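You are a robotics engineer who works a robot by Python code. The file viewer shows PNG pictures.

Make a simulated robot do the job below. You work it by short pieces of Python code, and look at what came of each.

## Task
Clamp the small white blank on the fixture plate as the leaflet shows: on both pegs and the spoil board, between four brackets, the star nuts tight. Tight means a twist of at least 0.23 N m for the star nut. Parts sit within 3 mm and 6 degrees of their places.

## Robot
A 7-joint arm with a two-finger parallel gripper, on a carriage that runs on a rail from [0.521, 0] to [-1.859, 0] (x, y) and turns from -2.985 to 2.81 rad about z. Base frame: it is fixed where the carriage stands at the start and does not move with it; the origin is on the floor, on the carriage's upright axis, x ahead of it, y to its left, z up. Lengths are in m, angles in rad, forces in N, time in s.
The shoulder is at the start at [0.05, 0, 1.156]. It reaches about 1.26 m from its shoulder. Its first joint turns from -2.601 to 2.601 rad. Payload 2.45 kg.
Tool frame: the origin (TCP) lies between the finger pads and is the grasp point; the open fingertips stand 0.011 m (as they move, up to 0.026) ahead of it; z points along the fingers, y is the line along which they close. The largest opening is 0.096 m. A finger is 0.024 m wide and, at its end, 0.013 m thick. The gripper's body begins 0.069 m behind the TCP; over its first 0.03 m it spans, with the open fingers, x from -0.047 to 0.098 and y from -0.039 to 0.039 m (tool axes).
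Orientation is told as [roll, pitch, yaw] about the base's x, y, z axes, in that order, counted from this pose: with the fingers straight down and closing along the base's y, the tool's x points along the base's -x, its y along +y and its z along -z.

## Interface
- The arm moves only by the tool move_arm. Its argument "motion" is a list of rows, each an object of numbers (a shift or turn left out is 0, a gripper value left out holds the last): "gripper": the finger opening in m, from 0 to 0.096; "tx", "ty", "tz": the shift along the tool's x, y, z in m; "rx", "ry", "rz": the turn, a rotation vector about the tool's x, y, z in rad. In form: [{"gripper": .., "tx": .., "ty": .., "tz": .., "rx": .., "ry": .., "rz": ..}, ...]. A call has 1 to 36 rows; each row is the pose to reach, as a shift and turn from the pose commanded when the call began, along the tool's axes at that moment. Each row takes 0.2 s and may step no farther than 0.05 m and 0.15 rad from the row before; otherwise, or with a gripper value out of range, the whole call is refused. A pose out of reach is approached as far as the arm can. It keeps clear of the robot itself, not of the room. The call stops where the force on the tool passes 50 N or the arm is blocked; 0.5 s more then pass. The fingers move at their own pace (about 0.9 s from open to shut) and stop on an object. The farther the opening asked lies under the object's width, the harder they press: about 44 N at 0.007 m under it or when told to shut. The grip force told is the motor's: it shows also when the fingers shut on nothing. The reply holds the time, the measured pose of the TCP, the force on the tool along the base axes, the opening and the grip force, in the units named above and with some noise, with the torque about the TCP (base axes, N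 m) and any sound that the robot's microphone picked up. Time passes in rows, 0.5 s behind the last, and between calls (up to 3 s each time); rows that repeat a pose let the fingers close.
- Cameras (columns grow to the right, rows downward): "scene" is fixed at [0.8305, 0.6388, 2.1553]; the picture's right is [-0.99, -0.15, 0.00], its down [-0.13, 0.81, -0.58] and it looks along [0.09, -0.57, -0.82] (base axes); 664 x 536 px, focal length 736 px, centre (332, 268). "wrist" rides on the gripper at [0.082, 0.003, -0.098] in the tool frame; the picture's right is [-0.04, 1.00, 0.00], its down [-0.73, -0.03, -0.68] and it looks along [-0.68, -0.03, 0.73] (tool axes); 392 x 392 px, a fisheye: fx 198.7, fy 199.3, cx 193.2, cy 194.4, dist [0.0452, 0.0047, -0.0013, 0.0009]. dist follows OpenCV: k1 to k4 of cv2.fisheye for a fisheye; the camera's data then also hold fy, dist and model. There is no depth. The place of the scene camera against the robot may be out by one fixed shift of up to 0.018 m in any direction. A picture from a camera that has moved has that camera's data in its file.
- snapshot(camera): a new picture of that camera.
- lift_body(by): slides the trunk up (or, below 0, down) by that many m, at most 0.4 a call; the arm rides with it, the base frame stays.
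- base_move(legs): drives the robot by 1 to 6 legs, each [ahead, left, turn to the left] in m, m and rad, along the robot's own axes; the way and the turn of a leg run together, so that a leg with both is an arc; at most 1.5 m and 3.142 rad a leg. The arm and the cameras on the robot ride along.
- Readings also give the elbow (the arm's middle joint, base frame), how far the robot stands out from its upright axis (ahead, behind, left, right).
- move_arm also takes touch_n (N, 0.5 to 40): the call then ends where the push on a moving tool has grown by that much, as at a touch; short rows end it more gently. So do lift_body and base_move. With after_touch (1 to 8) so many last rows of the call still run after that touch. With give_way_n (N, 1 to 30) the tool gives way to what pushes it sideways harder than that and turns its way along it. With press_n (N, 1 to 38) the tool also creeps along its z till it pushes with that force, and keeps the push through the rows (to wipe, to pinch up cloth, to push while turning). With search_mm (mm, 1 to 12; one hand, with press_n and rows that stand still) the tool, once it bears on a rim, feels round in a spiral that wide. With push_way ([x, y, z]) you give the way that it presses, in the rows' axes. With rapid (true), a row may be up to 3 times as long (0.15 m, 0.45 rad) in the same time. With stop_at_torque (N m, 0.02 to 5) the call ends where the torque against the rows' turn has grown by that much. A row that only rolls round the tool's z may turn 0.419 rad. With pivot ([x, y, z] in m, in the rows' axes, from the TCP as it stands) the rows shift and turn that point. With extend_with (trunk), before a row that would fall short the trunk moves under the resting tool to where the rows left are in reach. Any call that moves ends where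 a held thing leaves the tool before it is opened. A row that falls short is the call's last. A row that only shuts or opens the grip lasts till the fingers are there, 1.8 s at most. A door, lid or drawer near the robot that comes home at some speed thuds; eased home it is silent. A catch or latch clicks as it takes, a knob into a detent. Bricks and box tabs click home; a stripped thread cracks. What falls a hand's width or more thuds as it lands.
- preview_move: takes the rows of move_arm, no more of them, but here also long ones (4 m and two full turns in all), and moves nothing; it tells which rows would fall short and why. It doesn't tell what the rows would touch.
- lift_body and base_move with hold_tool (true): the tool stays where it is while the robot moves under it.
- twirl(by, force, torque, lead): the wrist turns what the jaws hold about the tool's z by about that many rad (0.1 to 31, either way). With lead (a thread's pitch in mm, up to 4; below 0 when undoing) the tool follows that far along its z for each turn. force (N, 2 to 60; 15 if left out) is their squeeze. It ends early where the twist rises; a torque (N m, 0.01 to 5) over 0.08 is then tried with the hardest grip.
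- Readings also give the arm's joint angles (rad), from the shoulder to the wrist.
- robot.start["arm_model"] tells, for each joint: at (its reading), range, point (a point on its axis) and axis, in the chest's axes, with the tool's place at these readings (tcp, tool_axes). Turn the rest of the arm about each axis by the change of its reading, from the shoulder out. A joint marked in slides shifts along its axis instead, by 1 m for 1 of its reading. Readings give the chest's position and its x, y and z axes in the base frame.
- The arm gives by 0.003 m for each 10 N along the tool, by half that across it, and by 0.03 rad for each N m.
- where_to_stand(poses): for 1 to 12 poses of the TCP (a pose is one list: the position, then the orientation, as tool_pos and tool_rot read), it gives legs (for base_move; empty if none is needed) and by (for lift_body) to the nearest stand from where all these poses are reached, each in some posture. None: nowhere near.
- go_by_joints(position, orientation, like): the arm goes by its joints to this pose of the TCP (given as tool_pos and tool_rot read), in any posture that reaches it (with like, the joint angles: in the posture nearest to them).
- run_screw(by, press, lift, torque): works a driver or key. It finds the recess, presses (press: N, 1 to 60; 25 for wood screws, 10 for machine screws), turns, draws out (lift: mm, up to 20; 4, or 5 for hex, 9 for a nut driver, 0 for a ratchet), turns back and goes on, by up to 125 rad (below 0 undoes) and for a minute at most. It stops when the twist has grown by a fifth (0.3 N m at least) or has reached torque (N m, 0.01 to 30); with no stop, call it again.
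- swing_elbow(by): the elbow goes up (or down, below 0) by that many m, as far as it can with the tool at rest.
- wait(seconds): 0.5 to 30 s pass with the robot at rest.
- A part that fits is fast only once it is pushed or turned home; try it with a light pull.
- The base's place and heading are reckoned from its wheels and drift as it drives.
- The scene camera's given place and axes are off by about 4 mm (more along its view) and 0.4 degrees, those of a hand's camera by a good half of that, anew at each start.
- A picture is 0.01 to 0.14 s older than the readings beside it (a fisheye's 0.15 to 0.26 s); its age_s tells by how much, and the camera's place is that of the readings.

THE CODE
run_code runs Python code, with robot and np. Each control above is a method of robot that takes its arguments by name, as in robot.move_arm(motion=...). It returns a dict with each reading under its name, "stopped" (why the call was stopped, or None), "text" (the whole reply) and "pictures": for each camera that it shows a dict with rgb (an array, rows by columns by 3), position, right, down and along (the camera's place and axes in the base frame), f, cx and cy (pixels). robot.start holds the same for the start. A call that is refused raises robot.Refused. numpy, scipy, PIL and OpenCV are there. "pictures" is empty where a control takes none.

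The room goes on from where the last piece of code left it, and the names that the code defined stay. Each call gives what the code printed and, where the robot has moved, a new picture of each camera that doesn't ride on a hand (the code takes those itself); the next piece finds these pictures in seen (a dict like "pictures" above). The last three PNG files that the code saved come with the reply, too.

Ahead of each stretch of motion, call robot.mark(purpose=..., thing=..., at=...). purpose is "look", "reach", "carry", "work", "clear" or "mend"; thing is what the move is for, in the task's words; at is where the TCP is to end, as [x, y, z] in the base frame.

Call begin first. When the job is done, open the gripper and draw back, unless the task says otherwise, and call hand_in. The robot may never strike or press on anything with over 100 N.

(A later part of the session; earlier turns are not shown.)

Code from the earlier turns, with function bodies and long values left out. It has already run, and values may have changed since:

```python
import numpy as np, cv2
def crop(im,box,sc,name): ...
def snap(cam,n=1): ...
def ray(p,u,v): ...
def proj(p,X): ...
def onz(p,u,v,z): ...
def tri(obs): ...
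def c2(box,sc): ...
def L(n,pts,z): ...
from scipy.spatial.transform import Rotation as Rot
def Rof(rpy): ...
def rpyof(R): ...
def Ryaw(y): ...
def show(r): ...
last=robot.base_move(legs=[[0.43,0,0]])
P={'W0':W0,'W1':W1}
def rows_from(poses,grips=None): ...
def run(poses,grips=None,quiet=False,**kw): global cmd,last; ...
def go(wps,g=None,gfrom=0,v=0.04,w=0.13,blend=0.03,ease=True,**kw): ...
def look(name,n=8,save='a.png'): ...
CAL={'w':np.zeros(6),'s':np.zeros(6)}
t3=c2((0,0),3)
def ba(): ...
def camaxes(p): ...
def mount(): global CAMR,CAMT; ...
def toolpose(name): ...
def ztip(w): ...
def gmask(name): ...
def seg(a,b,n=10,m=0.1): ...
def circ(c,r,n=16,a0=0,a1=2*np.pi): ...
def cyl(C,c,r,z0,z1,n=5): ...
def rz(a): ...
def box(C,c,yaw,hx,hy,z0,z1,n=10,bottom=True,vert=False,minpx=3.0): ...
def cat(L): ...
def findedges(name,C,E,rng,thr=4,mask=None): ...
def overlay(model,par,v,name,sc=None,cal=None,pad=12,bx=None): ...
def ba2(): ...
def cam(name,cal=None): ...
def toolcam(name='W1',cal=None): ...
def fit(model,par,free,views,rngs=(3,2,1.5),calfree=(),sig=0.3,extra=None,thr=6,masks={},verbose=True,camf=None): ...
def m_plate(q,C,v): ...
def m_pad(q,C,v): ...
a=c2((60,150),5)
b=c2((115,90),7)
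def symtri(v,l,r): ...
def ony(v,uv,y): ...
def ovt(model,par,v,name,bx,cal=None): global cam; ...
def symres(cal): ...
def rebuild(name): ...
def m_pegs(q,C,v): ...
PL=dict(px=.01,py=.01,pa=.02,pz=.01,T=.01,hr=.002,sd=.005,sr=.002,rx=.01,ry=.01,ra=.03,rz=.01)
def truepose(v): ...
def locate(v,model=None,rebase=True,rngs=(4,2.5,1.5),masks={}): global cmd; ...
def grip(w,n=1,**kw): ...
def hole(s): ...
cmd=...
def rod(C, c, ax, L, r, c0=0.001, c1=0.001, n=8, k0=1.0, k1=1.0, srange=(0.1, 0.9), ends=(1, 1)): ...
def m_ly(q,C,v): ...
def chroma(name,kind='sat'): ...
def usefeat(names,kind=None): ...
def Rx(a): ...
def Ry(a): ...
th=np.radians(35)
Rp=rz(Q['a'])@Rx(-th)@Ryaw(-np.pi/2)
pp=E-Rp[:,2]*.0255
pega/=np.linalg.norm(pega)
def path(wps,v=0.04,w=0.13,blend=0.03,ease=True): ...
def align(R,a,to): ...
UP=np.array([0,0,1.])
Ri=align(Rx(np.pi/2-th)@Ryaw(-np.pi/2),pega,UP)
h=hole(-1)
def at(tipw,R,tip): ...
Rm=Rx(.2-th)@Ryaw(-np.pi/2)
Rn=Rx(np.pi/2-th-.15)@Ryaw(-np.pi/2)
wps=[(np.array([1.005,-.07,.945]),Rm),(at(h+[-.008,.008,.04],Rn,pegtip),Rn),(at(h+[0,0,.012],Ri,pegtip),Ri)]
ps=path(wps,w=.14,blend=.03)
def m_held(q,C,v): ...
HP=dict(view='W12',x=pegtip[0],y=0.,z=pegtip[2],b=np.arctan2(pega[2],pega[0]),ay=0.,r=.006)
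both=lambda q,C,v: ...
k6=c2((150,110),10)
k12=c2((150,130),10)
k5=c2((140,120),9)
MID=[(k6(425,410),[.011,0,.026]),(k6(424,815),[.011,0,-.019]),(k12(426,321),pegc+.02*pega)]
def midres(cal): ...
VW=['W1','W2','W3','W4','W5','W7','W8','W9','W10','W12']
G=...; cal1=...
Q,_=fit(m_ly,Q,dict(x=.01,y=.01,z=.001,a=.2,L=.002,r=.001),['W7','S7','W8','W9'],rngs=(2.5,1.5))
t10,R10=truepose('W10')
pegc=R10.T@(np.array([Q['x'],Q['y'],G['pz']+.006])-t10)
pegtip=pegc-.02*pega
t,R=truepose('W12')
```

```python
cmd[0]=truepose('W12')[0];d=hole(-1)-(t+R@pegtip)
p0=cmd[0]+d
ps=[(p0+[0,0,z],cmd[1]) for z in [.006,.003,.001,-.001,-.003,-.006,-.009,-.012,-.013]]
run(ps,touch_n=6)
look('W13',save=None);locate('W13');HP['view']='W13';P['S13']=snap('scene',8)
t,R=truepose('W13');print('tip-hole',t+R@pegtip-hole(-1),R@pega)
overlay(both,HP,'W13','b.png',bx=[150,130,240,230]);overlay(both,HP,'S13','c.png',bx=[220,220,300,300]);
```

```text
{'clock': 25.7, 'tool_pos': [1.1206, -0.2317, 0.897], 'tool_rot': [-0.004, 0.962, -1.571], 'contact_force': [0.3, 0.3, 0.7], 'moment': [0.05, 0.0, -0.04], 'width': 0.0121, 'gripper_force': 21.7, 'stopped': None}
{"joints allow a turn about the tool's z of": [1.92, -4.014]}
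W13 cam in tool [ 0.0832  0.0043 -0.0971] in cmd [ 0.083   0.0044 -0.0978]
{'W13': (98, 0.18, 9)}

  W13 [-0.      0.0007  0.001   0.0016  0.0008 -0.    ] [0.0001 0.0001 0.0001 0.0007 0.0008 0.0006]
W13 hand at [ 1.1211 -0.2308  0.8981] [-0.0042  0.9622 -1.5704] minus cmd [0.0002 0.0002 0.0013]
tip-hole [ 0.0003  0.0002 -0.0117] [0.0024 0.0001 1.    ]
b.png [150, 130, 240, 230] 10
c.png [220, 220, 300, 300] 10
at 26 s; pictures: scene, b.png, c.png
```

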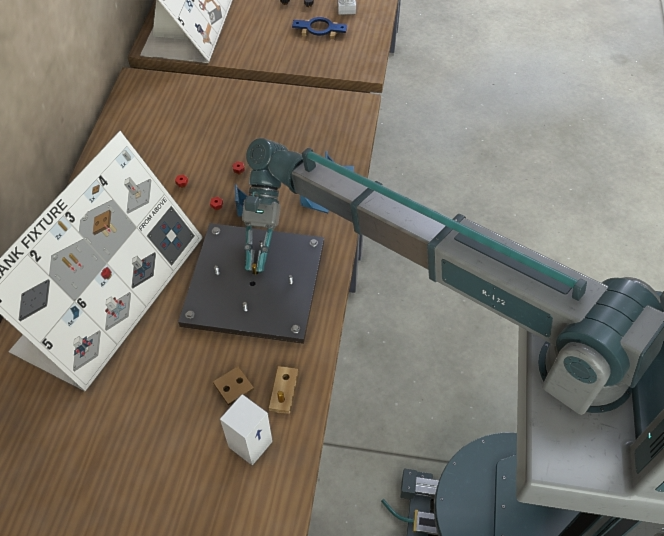

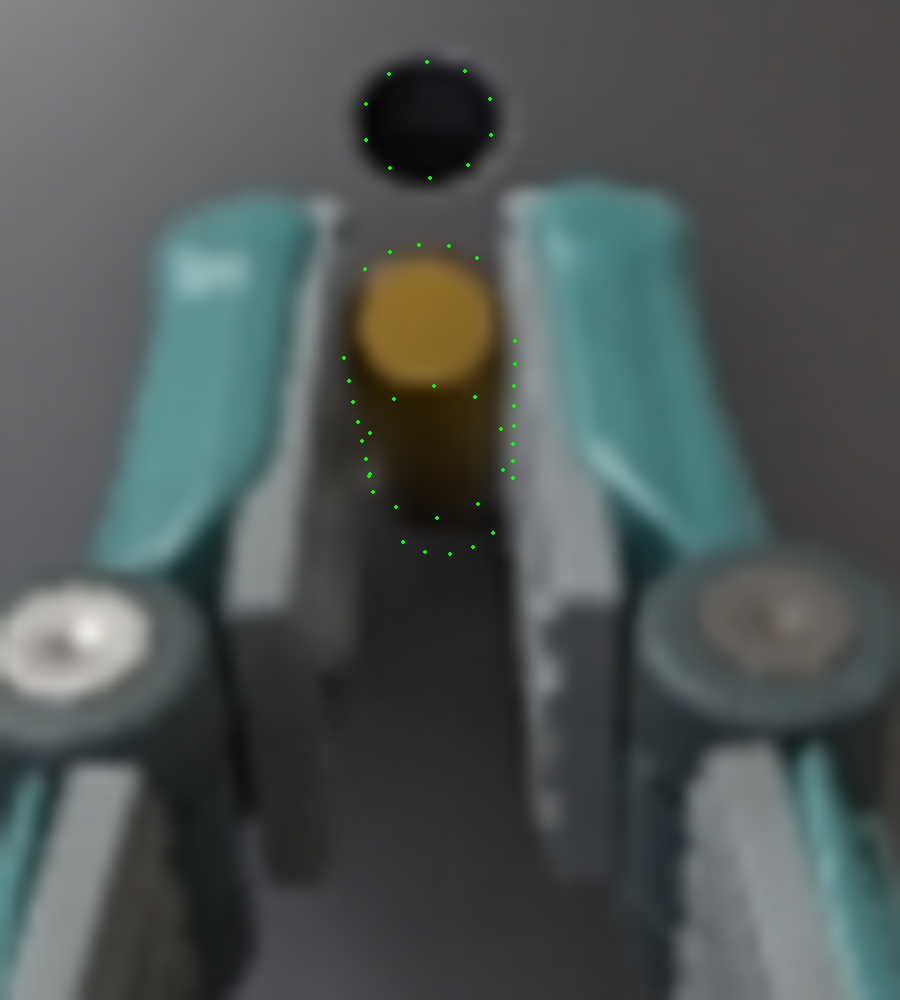

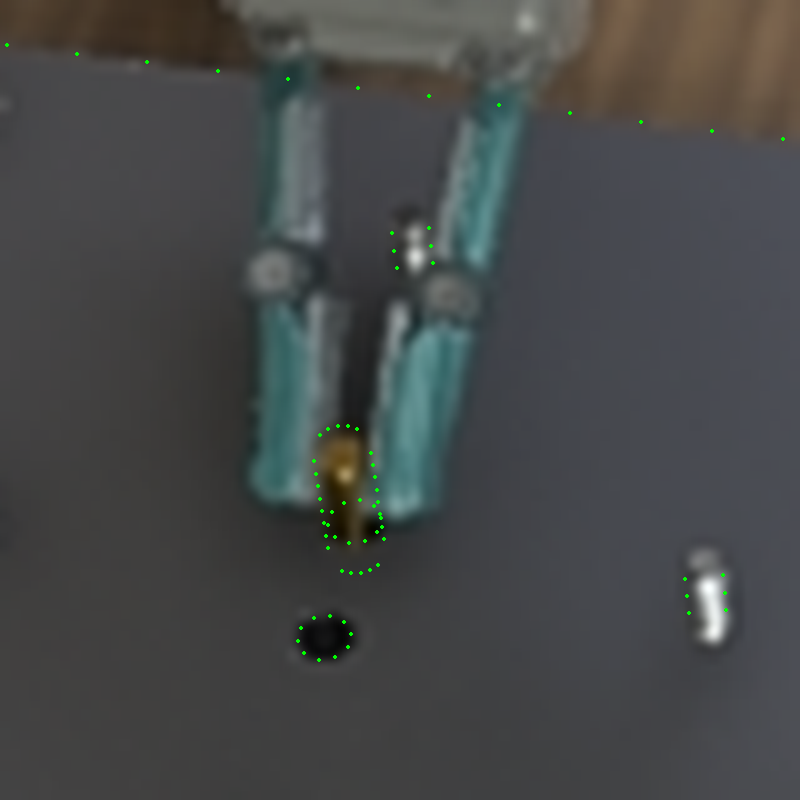

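```python
robot.mark(purpose='clear',thing='first peg',at=(cmd[0]+[0,0,.05]).tolist())
grip(.03)
usefeat(['S0','W2','W3','W4','W7'],'sat')
G,_=fit(m_pegs,dict(G,ptop=.8915),dict(p1x=.01,p1y=.01,p2x=.01,p2y=.01,ptop=.01,pr=.002),['S0','W2','W3','W4'])
usefeat(['S0','W2','W3','W4','W7'])
R2=Ryaw(-.75);p2=np.array([G['p2x'],G['p2y'],.9005])
robot.mark(purpose='reach',thing='second peg',at=p2.tolist())
def slerp(A,B,s): return A@Rot.from_rotvec(Rot.from_matrix(A.T@B).as_rotvec()*s).as_matrix()
go([(cmd[0]+[0,0,.06],slerp(cmd[1],R2,.1)),(p2+[.005,-.015,.06],slerp(cmd[1],R2,.95)),(p2+[0,0,.028],R2)],w=.14,blend=.025)
look('W14');locate('W14');P['S14']=snap('scene',8)
overlay(m_pegs,G,'W14','b.png',bx=[130,100,250,220]);crop(P['S14']['rgb'],[220,240,300,320],10,'c.png')
```

```text
{'clock': 26.5, 'tool_pos': [1.1215, -0.2323, 0.8952], 'tool_rot': [-0.002, 0.962, -1.567], 'contact_force': [0.5, -1.2, 0.0], 'moment': [0.02, -0.01, 0.02], 'width': 0.03, 'gripper_force': 0.1, 'stopped': None}
{'mean force': [0.06, 0.27, 0.6], "joints allow a turn about the tool's z of": [1.92, -4.014]}
{'S0': (38, 0.28, 0), 'W2': (7, 0.08, 0), 'W3': (38, 0.2, 0), 'W4': (30, 0.31, 7)}
p1x=1.0104(0.0001)  p1y=0.0165(0.0001)  p2x=1.0104(0.0001)  p2y=0.0641(0.0001)  ptop=0.8930(0.0002)  pr=0.0056(0.0000)
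{'clock': 29.4, 'tool_pos': [1.0082, 0.0614, 0.9276], 'tool_rot': [0.001, 0.001, -0.746], 'contact_force': [0.5, -0.6, -0.7], 'moment': [0.0, 0.0, 0.01], 'width': 0.03, 'gripper_force': 0.0, 'stopped': None}
{"joints allow a turn about the tool's z of": [2.094, -3.84]}
W14 cam in tool [ 0.0824  0.0028 -0.0976] in cmd [ 0.082  -0.0011 -0.0968]
{'W14': (40, 0.12, 1)}

  W14 [ 0.0004  0.001   0.0006 -0.0011  0.0013  0.0015] [0.0002 0.0002 0.0005 0.0016 0.0022 0.001 ]
W14 hand at [1.0086 0.0624 0.9281] [-0.0024  0.0014 -0.7438] minus cmd [-0.0018 -0.0017 -0.0004]
b.png [130, 100, 250, 220] 8
at 29 s; pictures: scene, a.png, b.png, c.png
```

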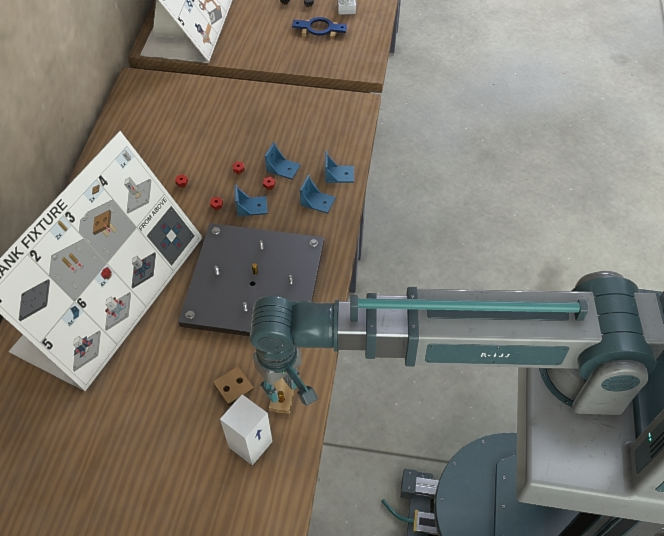

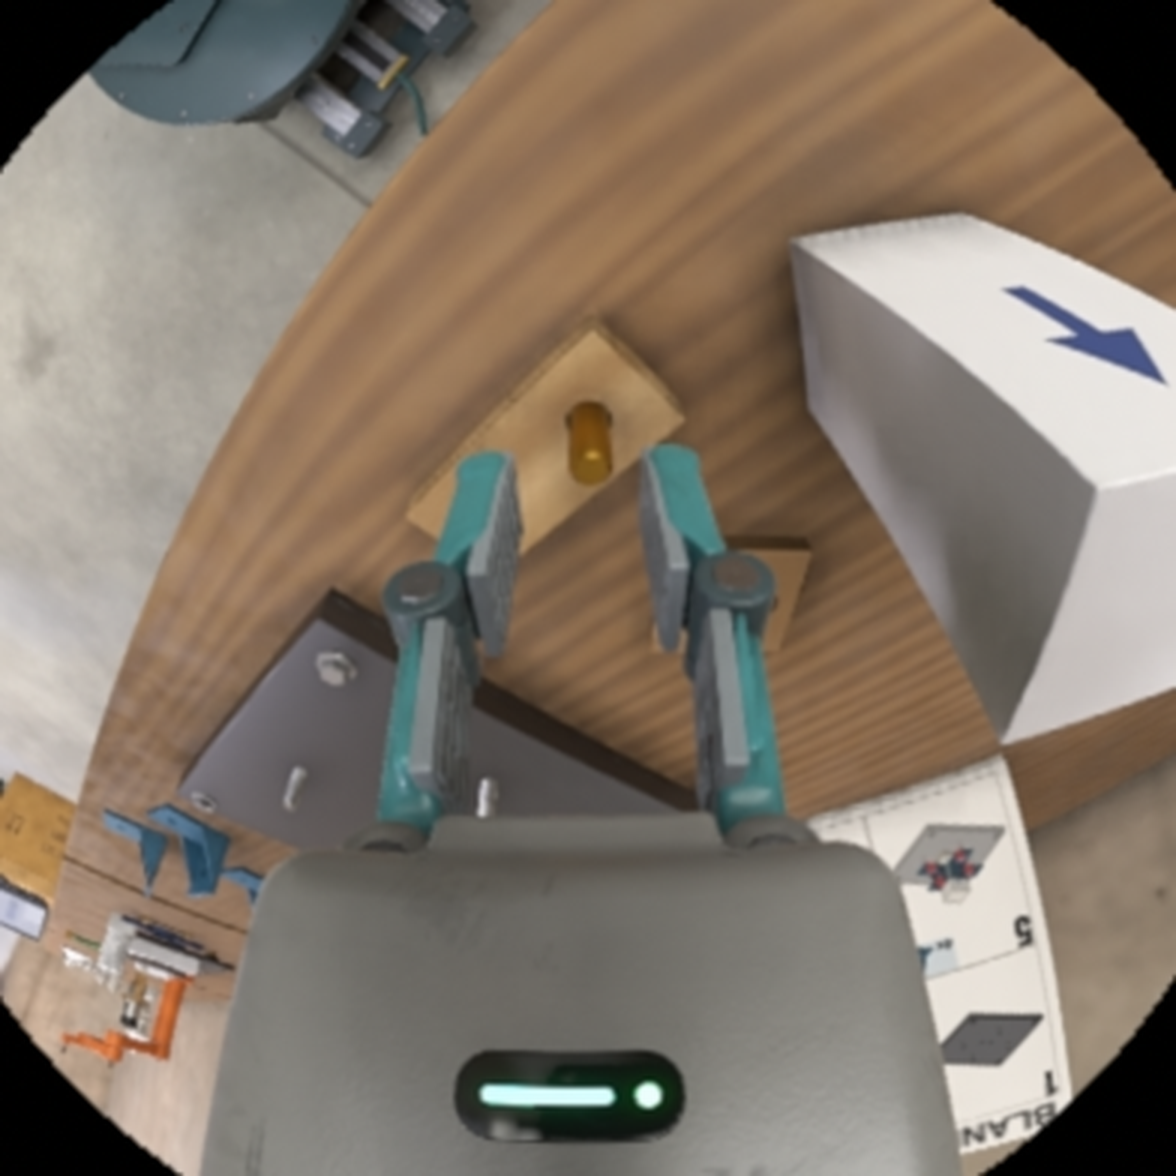

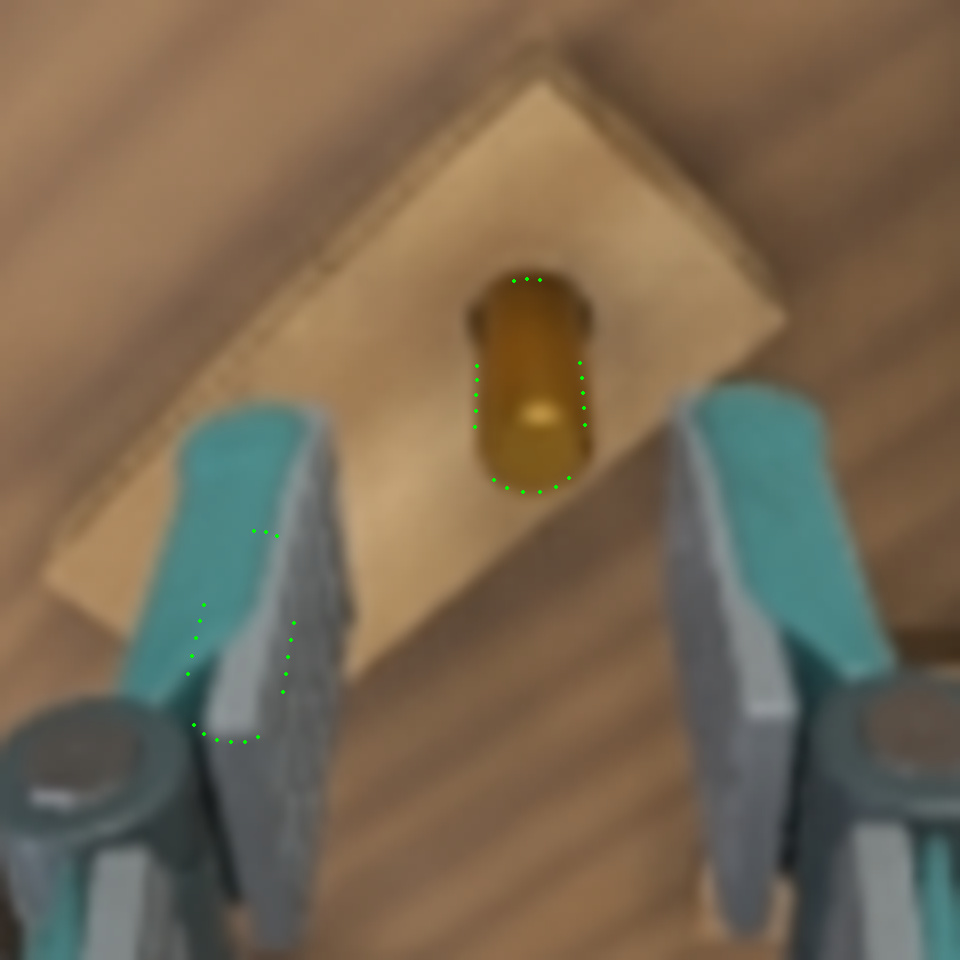

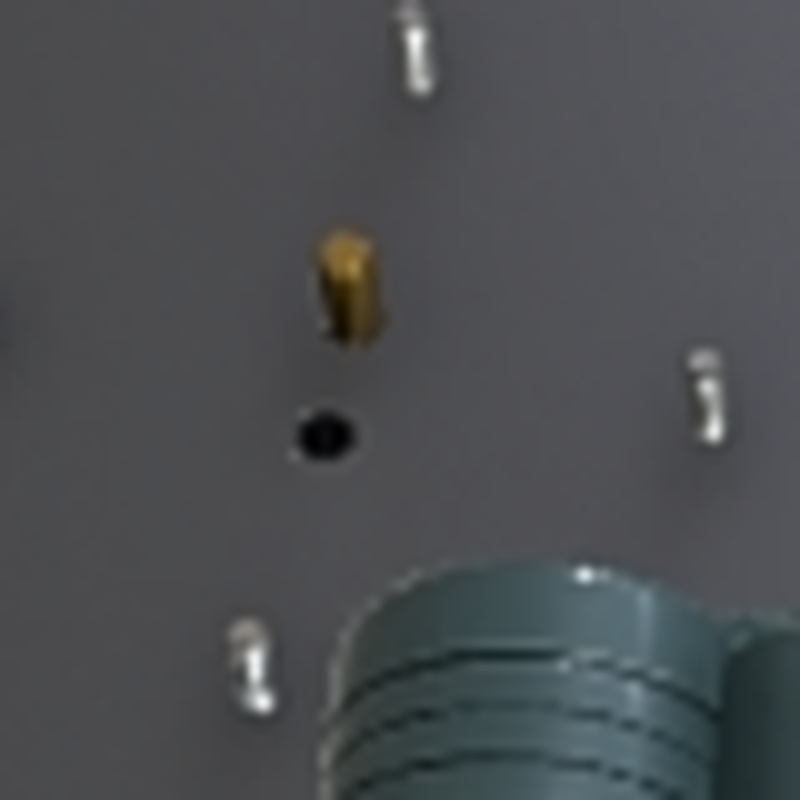

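```python
p2=np.array([G['p2x']+.0002,G['p2y']+.0002,.9003])
go([(p2+[0,0,.018],R2),(p2,R2)],v=.016,blend=.004)
grip(.007)
look('W15',save=None);locate('W15');overlay(m_pegs,G,'W15','c.png',bx=[150,120,240,220]);
t,R=truepose('W15');tip2=R.T@(np.array([p2[0],p2[1],G['ptop']-.04])-t);print(tip2);tip2[1]=0
def chain(*parts):
    global cmd
    k=[cmd[0].copy(),cmd[1].copy()];ps=[]
    for wps,kw in parts:
        ps+=path(wps,**kw);cmd=[ps[-1][0],ps[-1][1]]
    cmd=k;return ps
if .009<last['width']<.014:
    h=hole(1);R3=Ryaw(-np.pi/2);p=cmd[0].copy()
    robot.mark(purpose='carry',thing='second peg',at=at(h-[0,0,.015],R3,tip2).tolist())
    ps=[(p+[0,0,z],R2) for z in(.005,.014)]
    k=[cmd[0],cmd[1]];cmd=list(ps[-1])
    ps+=path([(p+[0,0,.06],R2),(at(h+[0,0,.045],R3,tip2),R3),(at(h+[0,0,.008],R3,tip2),R3)],blend=.022,v=.035);cmd=k
    run(ps);look('W16');locate('W16');P['S16']=snap('scene',8)
    HP=dict(view='W16',x=tip2[0],y=0.,z=tip2[2],b=-np.pi/2,ay=0.,r=.006)
    overlay(both,HP,'W16','b.png',bx=[150,100,240,200]);
    t,R=truepose('W16');print('tip-hole',t+R@tip2-h)
```

```text
{'clock': 30.6, 'tool_pos': [1.0116, 0.0654, 0.8984], 'tool_rot': [0.003, 0.001, -0.746], 'contact_force': [0.9, -0.2, 0.7], 'moment': [0.0, 0.02, 0.0], 'width': 0.03, 'gripper_force': 0.1, 'stopped': None}
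{"joints allow a turn about the tool's z of": [2.094, -3.84]}
{'clock': 31.5, 'tool_pos': [1.0116, 0.0654, 0.8983], 'tool_rot': [0.003, 0.001, -0.746], 'contact_force': [0.8, 0.2, -0.3], 'moment': [0.0, 0.0, 0.0], 'width': 0.0118, 'gripper_force': 21.5, 'stopped': None}
{'mean force': [-0.17, 0.08, 0.25], "joints allow a turn about the tool's z of": [2.094, -3.84]}
W15 cam in tool [ 0.0828  0.0024 -0.0997] in cmd [ 0.0827  0.0033 -0.0978]
{'W15': (38, 0.13, 1)}

  W15 [-0.0005 -0.0004 -0.0001 -0.0006  0.0014  0.002 ] [0.0002 0.0002 0.0005 0.0016 0.0021 0.0008]
W15 hand at [1.011  0.065  0.8987] [ 0.0001  0.0013 -0.7437] minus cmd [ 0.0004  0.0007 -0.0016]
c.png [150, 120, 240, 220] 10
[-0.0002 -0.0008  0.0458]
{'clock': 35.1, 'tool_pos': [1.1227, -0.1852, 0.9239], 'tool_rot': [-0.007, 0.002, -1.564], 'contact_force': [-0.2, 0.2, -0.4], 'moment': [0.02, -0.01, 0.0], 'width': 0.0118, 'gripper_force': 21.7, 'stopped': None}
{"joints allow a turn about the tool's z of": [1.571, -4.189]}
W16 cam in tool [ 0.0829  0.0035 -0.0973] in cmd [ 0.0822  0.0055 -0.098 ]
{'W16': (58, 0.17, 3)}

  W16 [-0.0001 -0.0001 -0.      0.0005  0.0027 -0.0015] [0.0001 0.0001 0.0001 0.0013 0.0009 0.0008]
W16 hand at [ 1.1228 -0.1851  0.9237] [-0.0103  0.0028 -1.5659] minus cmd [ 0.002  -0.0004  0.0004]
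b.png [150, 100, 240, 200] 10
tip-hole [ 0.0016 -0.0003  0.0084]
at 35 s; pictures: scene, c.png, a.png, b.png
```

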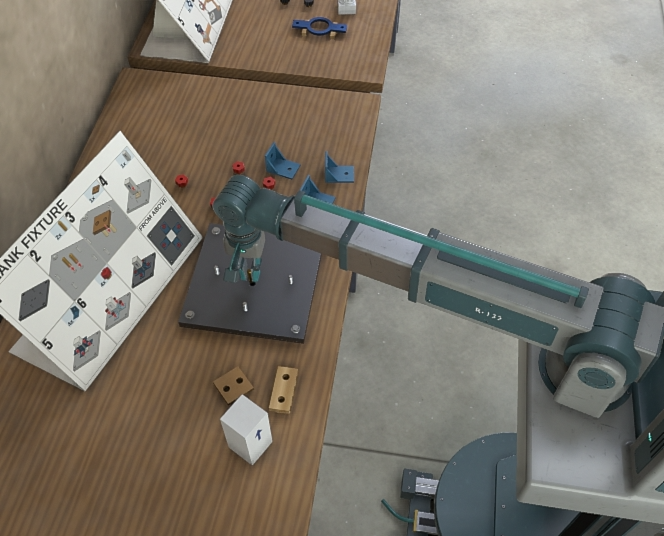

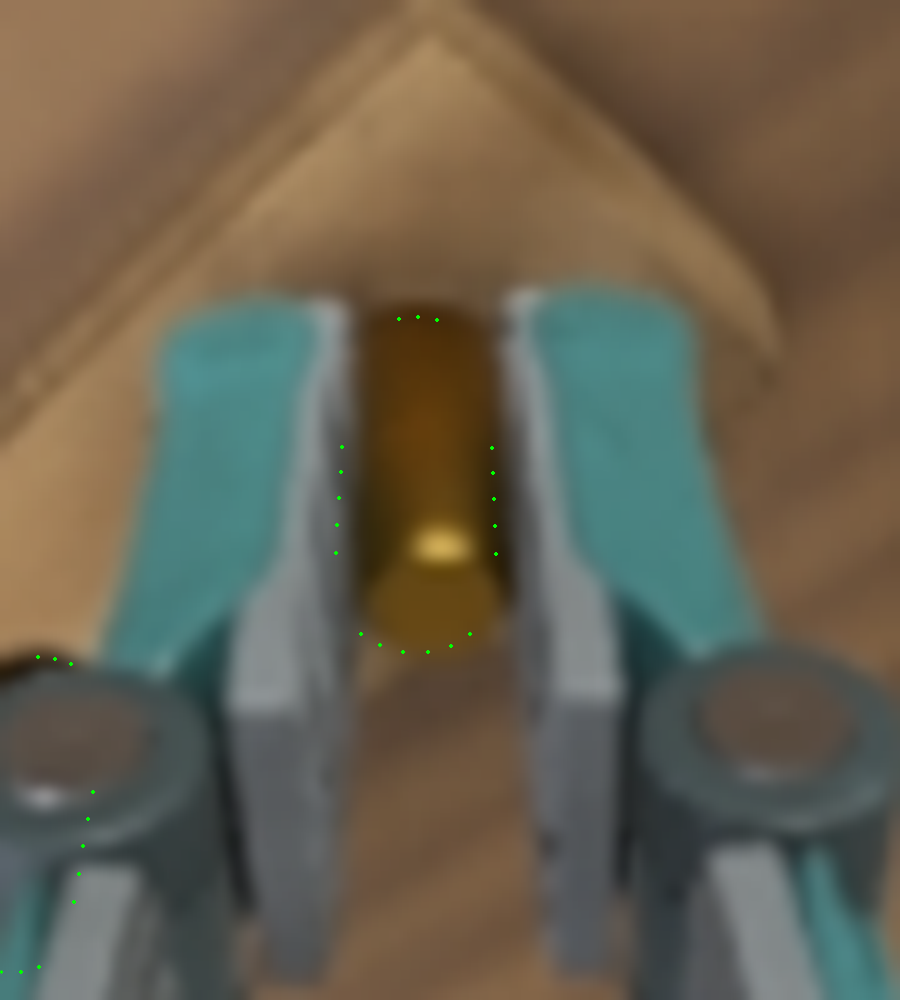

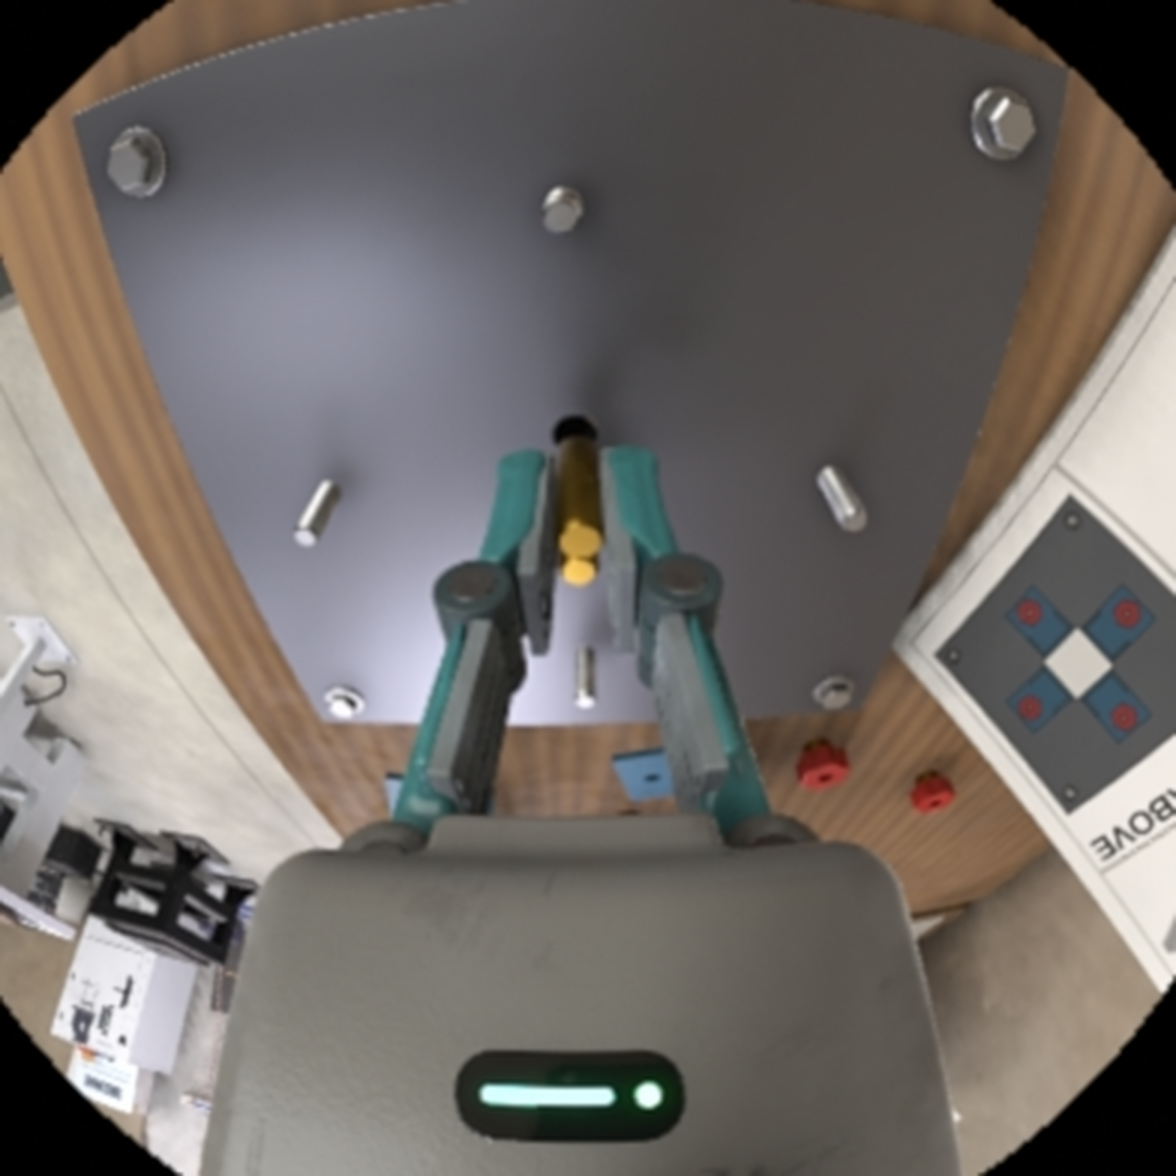

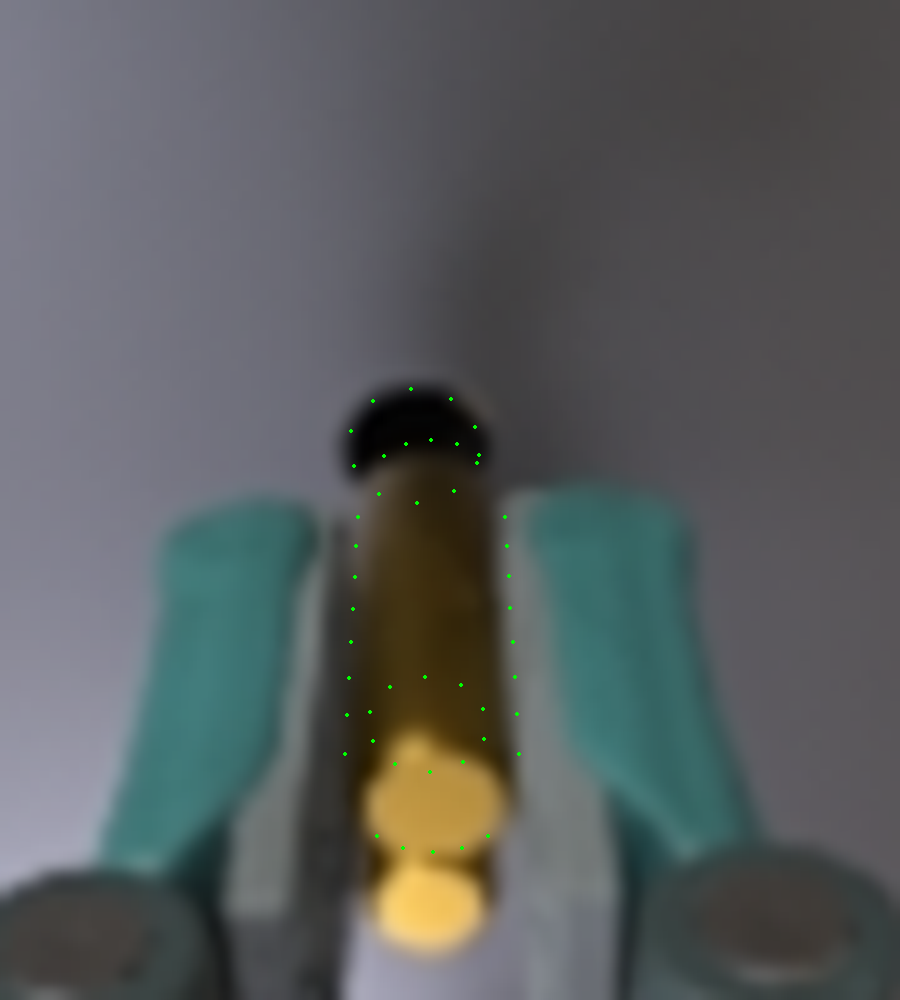

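```python
k16=c2((150,100),10)
print('peg1 top',tri([(cam('W16'),*k16(429,908)),(cam('S14'),*c2((220,240),10)(345,253))]))
cmd[1]=slerp(cmd[1],R,.5)
p0=at(h,R3,tip2)+[.0003,0,0]
ps=[(p0+[0,0,z],R3) for z in [.005,.003,.001,-.001,-.003,-.007,-.011,-.013,-.0145,-.016,-.017,-.018]]
run(ps,touch_n=6)
look('W17',save=None);locate('W17');HP['view']='W17';P['S17']=snap('scene',8)
t,R=truepose('W17');print('tip-hole',t+R@tip2-h)
overlay(both,HP,'W17','b.png',bx=[150,130,240,230]);overlay(both,HP,'S17','c.png',bx=[220,230,300,310]);
```

```text
peg1 top (array([ 1.1209, -0.2159,  0.8943]), [array([-0.2, -0.4]), array([-0.1, -0.2])])
{'clock': 38.1, 'tool_pos': [1.1197, -0.1837, 0.9015], 'tool_rot': [0.005, 0.004, -1.565], 'contact_force': [0.0, -0.7, 0.7], 'moment': [0.01, -0.02, 0.01], 'width': 0.0118, 'gripper_force': 21.9, 'stopped': "stopped in row 12: the force on the tool changed by as much as was asked; the commanded pose now lies on the row's line, as far along as the tool got"}
{"joints allow a turn about the tool's z of": [1.571, -4.189], 'stopped in row 12': "the force on the tool changed by as much as was asked; the commanded pose now lies on the row's line, as far along as the tool got"}
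W17 cam in tool [ 0.0819  0.0052 -0.0986] in cmd [ 0.0815  0.0042 -0.099 ]
{'W17': (50, 0.11, 4)}

  W17 [ 0.0002 -0.0004 -0.0012 -0.0007  0.0031 -0.0012] [0.0001 0.0001 0.0001 0.0012 0.0008 0.0009]
W17 hand at [ 1.1206 -0.1843  0.9006] [ 0.0001  0.0029 -1.5659] minus cmd [ 0.0009 -0.0006 -0.0009]
tip-hole [-0.0001  0.0006 -0.0147]
b.png [150, 130, 240, 230] 10
c.png [220, 230, 300, 310] 10
at 38 s; pictures: scene, b.png, c.png
```

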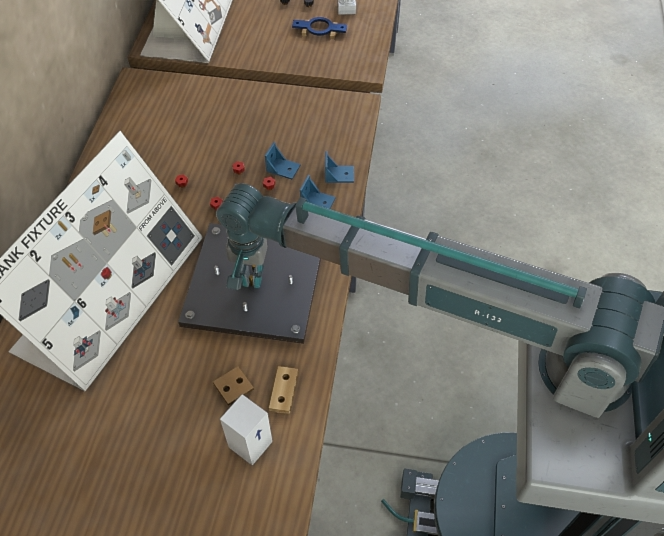

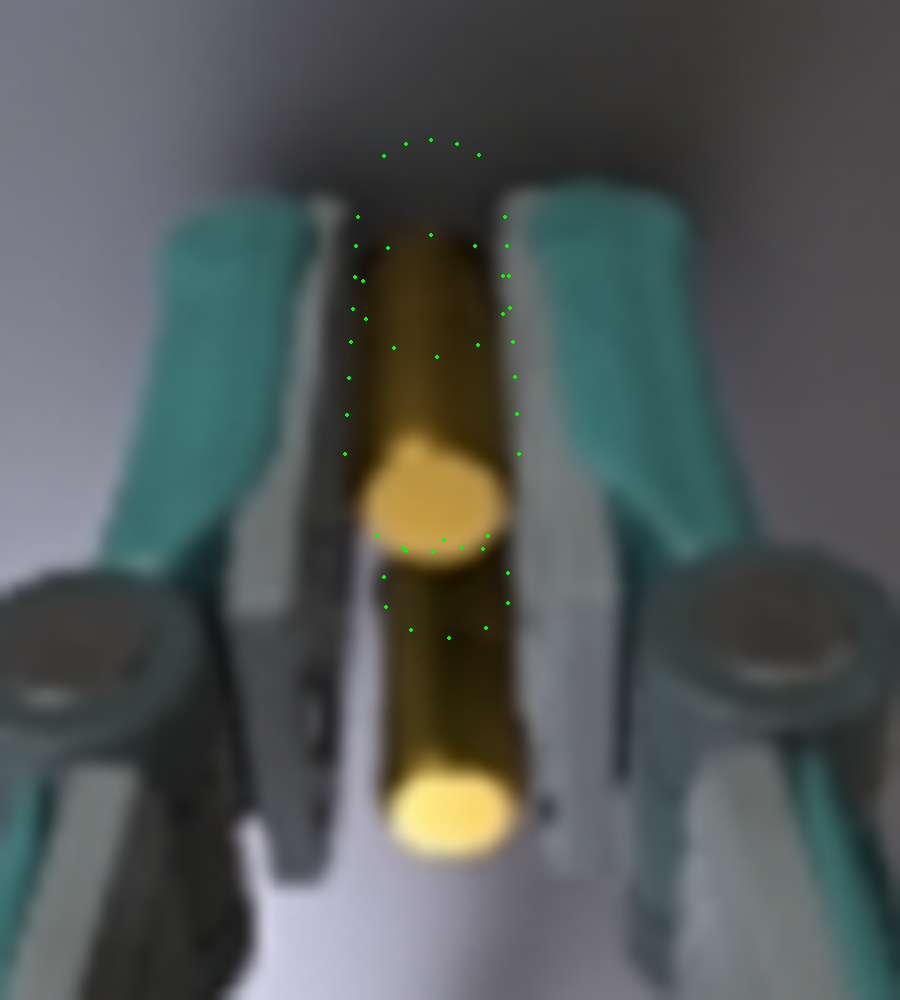

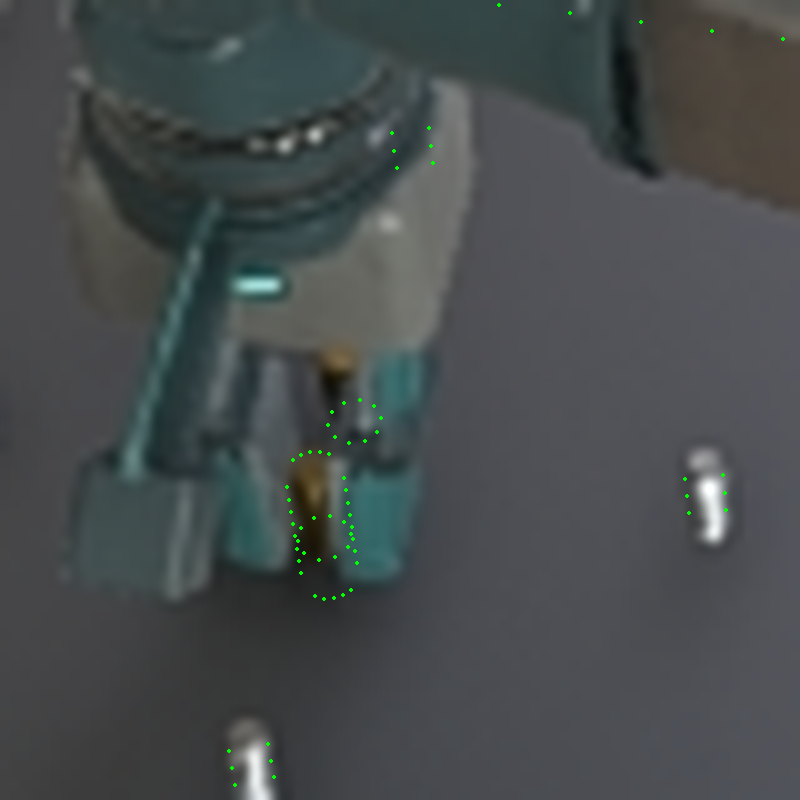

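```python
SB=dict(x=1.112,y=.046,a=np.radians(45),hx=.029,hy=.029,z=.856,hr=.007,hd=.015)
def m_sb(q,C,v):
    c=np.array([q['x'],q['y'],q['z']])
    return cat([box(C,c,q['a'],q['hx'],q['hy'],q['z']-.006,q['z'],8,bottom=False,minpx=2.5)]+[circ(c+rz(q['a'])@[s*q['hd'],0,0],q['hr'],10) for s in(-1,1)])
SB,_=fit(m_sb,SB,dict(x=.01,y=.01,a=.1,hx=.003,hy=.003,z=.003,hr=.002,hd=.002),['S0','W2','W3','W4','W7','W12','W13'])
overlay(m_sb,SB,'W7','a.png')
BL=dict(x=1.052,y=.157,a=np.radians(61.2),hx=.029,hy=.029,z=.98)
def m_bl(q,C,v): return box(C,[q['x'],q['y']],q['a'],q['hx'],q['hy'],q.get('z0',G['T']),q['z'],10,bottom=True,vert=True)
BL,_=fit(m_bl,BL,dict(x=.01,y=.01,a=.1,hx=.003,hy=.003,z=.01),['S0','W3','W4','W14','W15'],rngs=(5,3,1.5))
overlay(m_bl,BL,'W14','b.png')
crop(P['W13']['rgb'],(320,0,392,130),8,'c.png')
```

```text
{'S0': (36, 0.1, 0), 'W2': (44, 0.1, 0), 'W3': (6, 0.2, 0), 'W4': (18, 0.2, 0), 'W7': (43, 0.09, 0), 'W12': (52, 0.1, 0), 'W13': (51, 0.1, 0)}
x=1.1103(0.0001)  y=0.0448(0.0001)  a=0.7775(0.0031)  hx=0.0291(0.0001)  hy=0.0290(0.0001)  z=0.8586(0.0001)  hr=0.0063(0.0001)  hd=0.0150(0.0001)
a.png [280, 111, 349, 182] 10
{'S0': (88, 0.11, 2), 'W3': (60, 0.11, 3), 'W4': (61, 0.11, 0), 'W14': (65, 0.23, 12), 'W15': (55, 0.18, 0)}
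x=1.0518(0.0000)  y=0.1554(0.0000)  a=1.0795(0.0009)  hx=0.0289(0.0000)  hy=0.0288(0.0000)  z=0.9802(0.0000)
b.png [251, 59, 392, 257] 5
at 38 s; pictures: a.png, b.png, c.png
```

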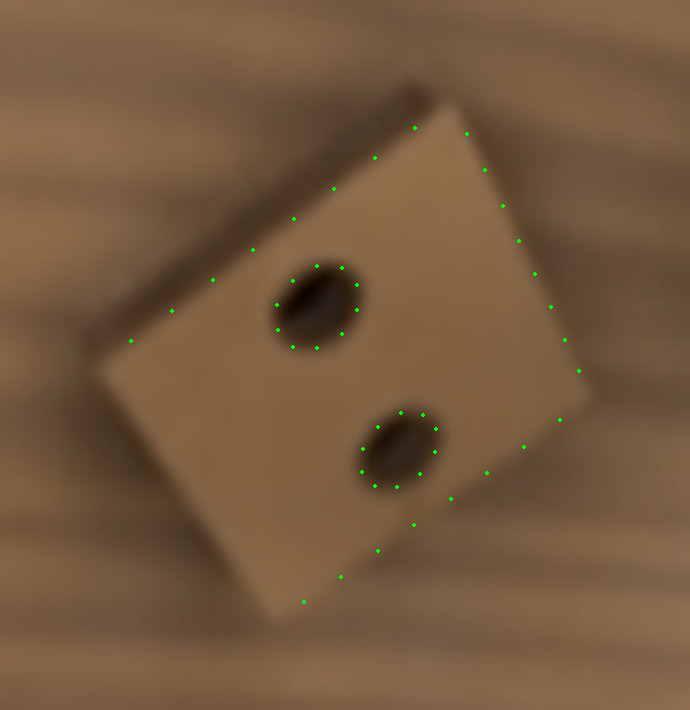

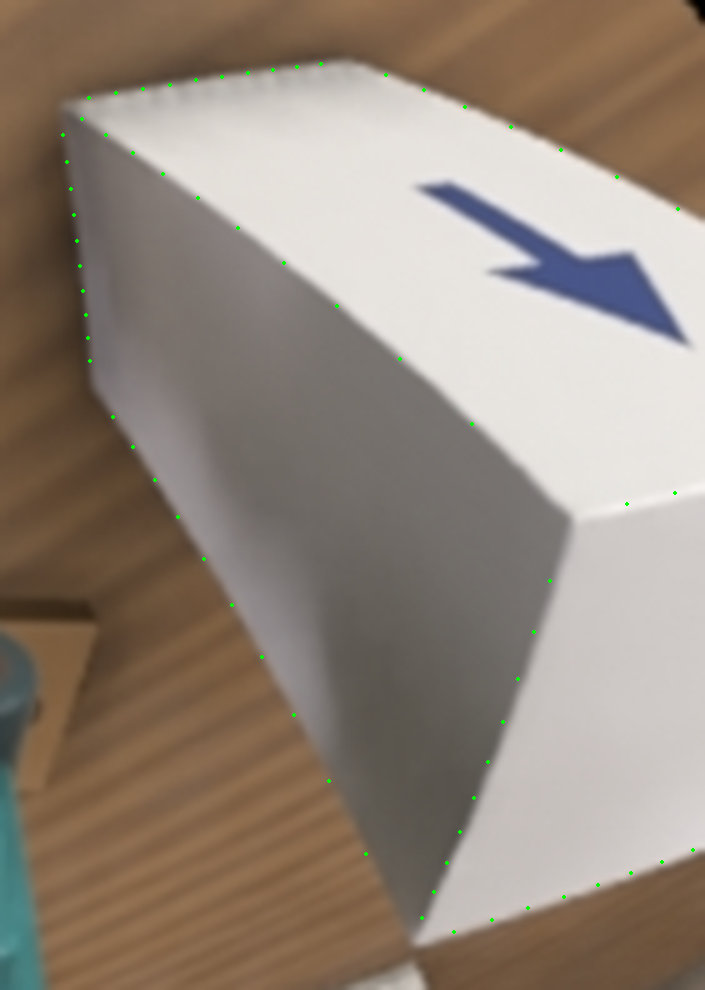

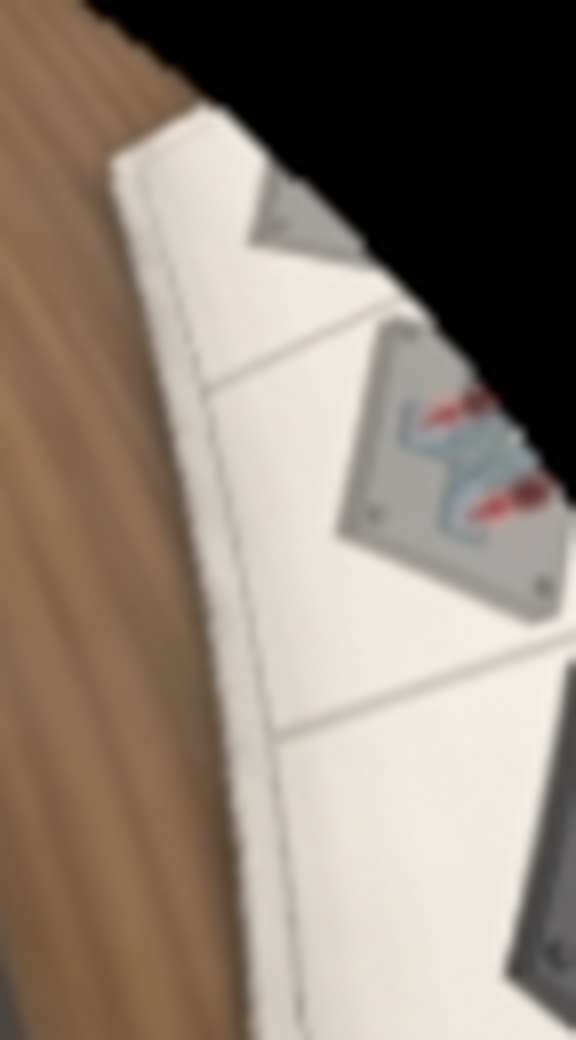

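```python
C=toolcam()
caps=[(.096,a(83,333),a(1258,298)),(.0601,t3(336,602),t3(821,585)),(.036,b(137,740),b(952,717)),(.0279,t3(425,585),t3(730,576)),(.012,k5(157,672),k5(788,653)),(0,k6(189,858),k6(657,840))]
x0=symtri('W1',*caps[0][1:])[0];print(x0)
for w_,l,r_ in caps:
    X=[C['position']+ray(C,*u)*(x0[0]-C['position'][0])/ray(C,*u)[0] for u in(l,r_)];print(w_,X[0],X[1],(X[0][2]+X[1][2])/2-x0[2]+.011)
cmd[1]=R3
robot.mark(purpose='clear',thing='second peg',at=(cmd[0]+[0,0,.05]).tolist())
grip(.026)
Rs=Ryaw(SB['a']-np.pi);ps_=np.array([SB['x'],SB['y'],.8747])
robot.mark(purpose='reach',thing='spoil board',at=ps_.tolist())
go([(cmd[0]+[0,0,.055],R3),(ps_+[0,0,.075],Rs),(ps_+[0,0,.02],Rs)],g=.074,blend=.025)
look('W18');locate('W18',lambda q,C,v:cat([m_plate(q,C,v),m_sb(SB,C,v),m_bl(BL,C,v)]))
overlay(m_sb,SB,'W18','b.png',pad=30);
```

```text
[ 0.0153 -0.0593 -0.0397]
0.096 [ 0.0153 -0.0593 -0.0397] [ 0.0153  0.0592 -0.0398] 0.01100002813901178
0.0601 [ 0.0153 -0.0419 -0.0287] [ 0.0153  0.0419 -0.0284] 0.0222006929576823
0.036 [ 0.0153 -0.03   -0.0254] [ 0.0153  0.0302 -0.0258] 0.02513617614992252
0.0279 [ 0.0153 -0.0261 -0.0251] [ 0.0153  0.0263 -0.0254] 0.025497589125311807
0.012 [ 0.0153 -0.0178 -0.0251] [ 0.0153  0.018  -0.0253] 0.02548994071441592
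0 [ 0.0153 -0.0117 -0.0263] [ 0.0153  0.0119 -0.0261] 0.024534892933269038
{'clock': 38.8, 'tool_pos': [1.1197, -0.1837, 0.9015], 'tool_rot': [0.005, 0.004, -1.565], 'contact_force': [-0.5, 0.5, 0.2], 'moment': [0.01, 0.02, -0.01], 'width': 0.0255, 'gripper_force': 0.1, 'stopped': None}
{'mean force': [-0.23, 0.07, 0.2], "joints allow a turn about the tool's z of": [1.571, -4.189]}
{'clock': 41.6, 'tool_pos': [1.1102, 0.0445, 0.8945], 'tool_rot': [0.0, 0.0, -2.357], 'contact_force': [0.4, 0.1, -0.4], 'moment': [0.0, -0.03, -0.02], 'width': 0.0746, 'gripper_force': 0.1, 'stopped': None}
{"joints allow a turn about the tool's z of": [0.524, -5.411]}
W18 cam in tool [ 0.0825  0.0035 -0.0986] in cmd [ 0.0823  0.003  -0.0984]
{'W18': (136, 0.16, 12)}

  W18 [ 0.0002  0.0012  0.0009  0.0031  0.0015 -0.0018] [0.0001 0.0001 0.0001 0.0006 0.0011 0.0005]
W18 hand at [1.1106 0.0455 0.8957] [-0.0043 -0.0002 -2.3578] minus cmd [0.0003 0.0007 0.001 ]
b.png [123, 90, 261, 213] 7
at 42 s; pictures: scene, a.png, b.png
```

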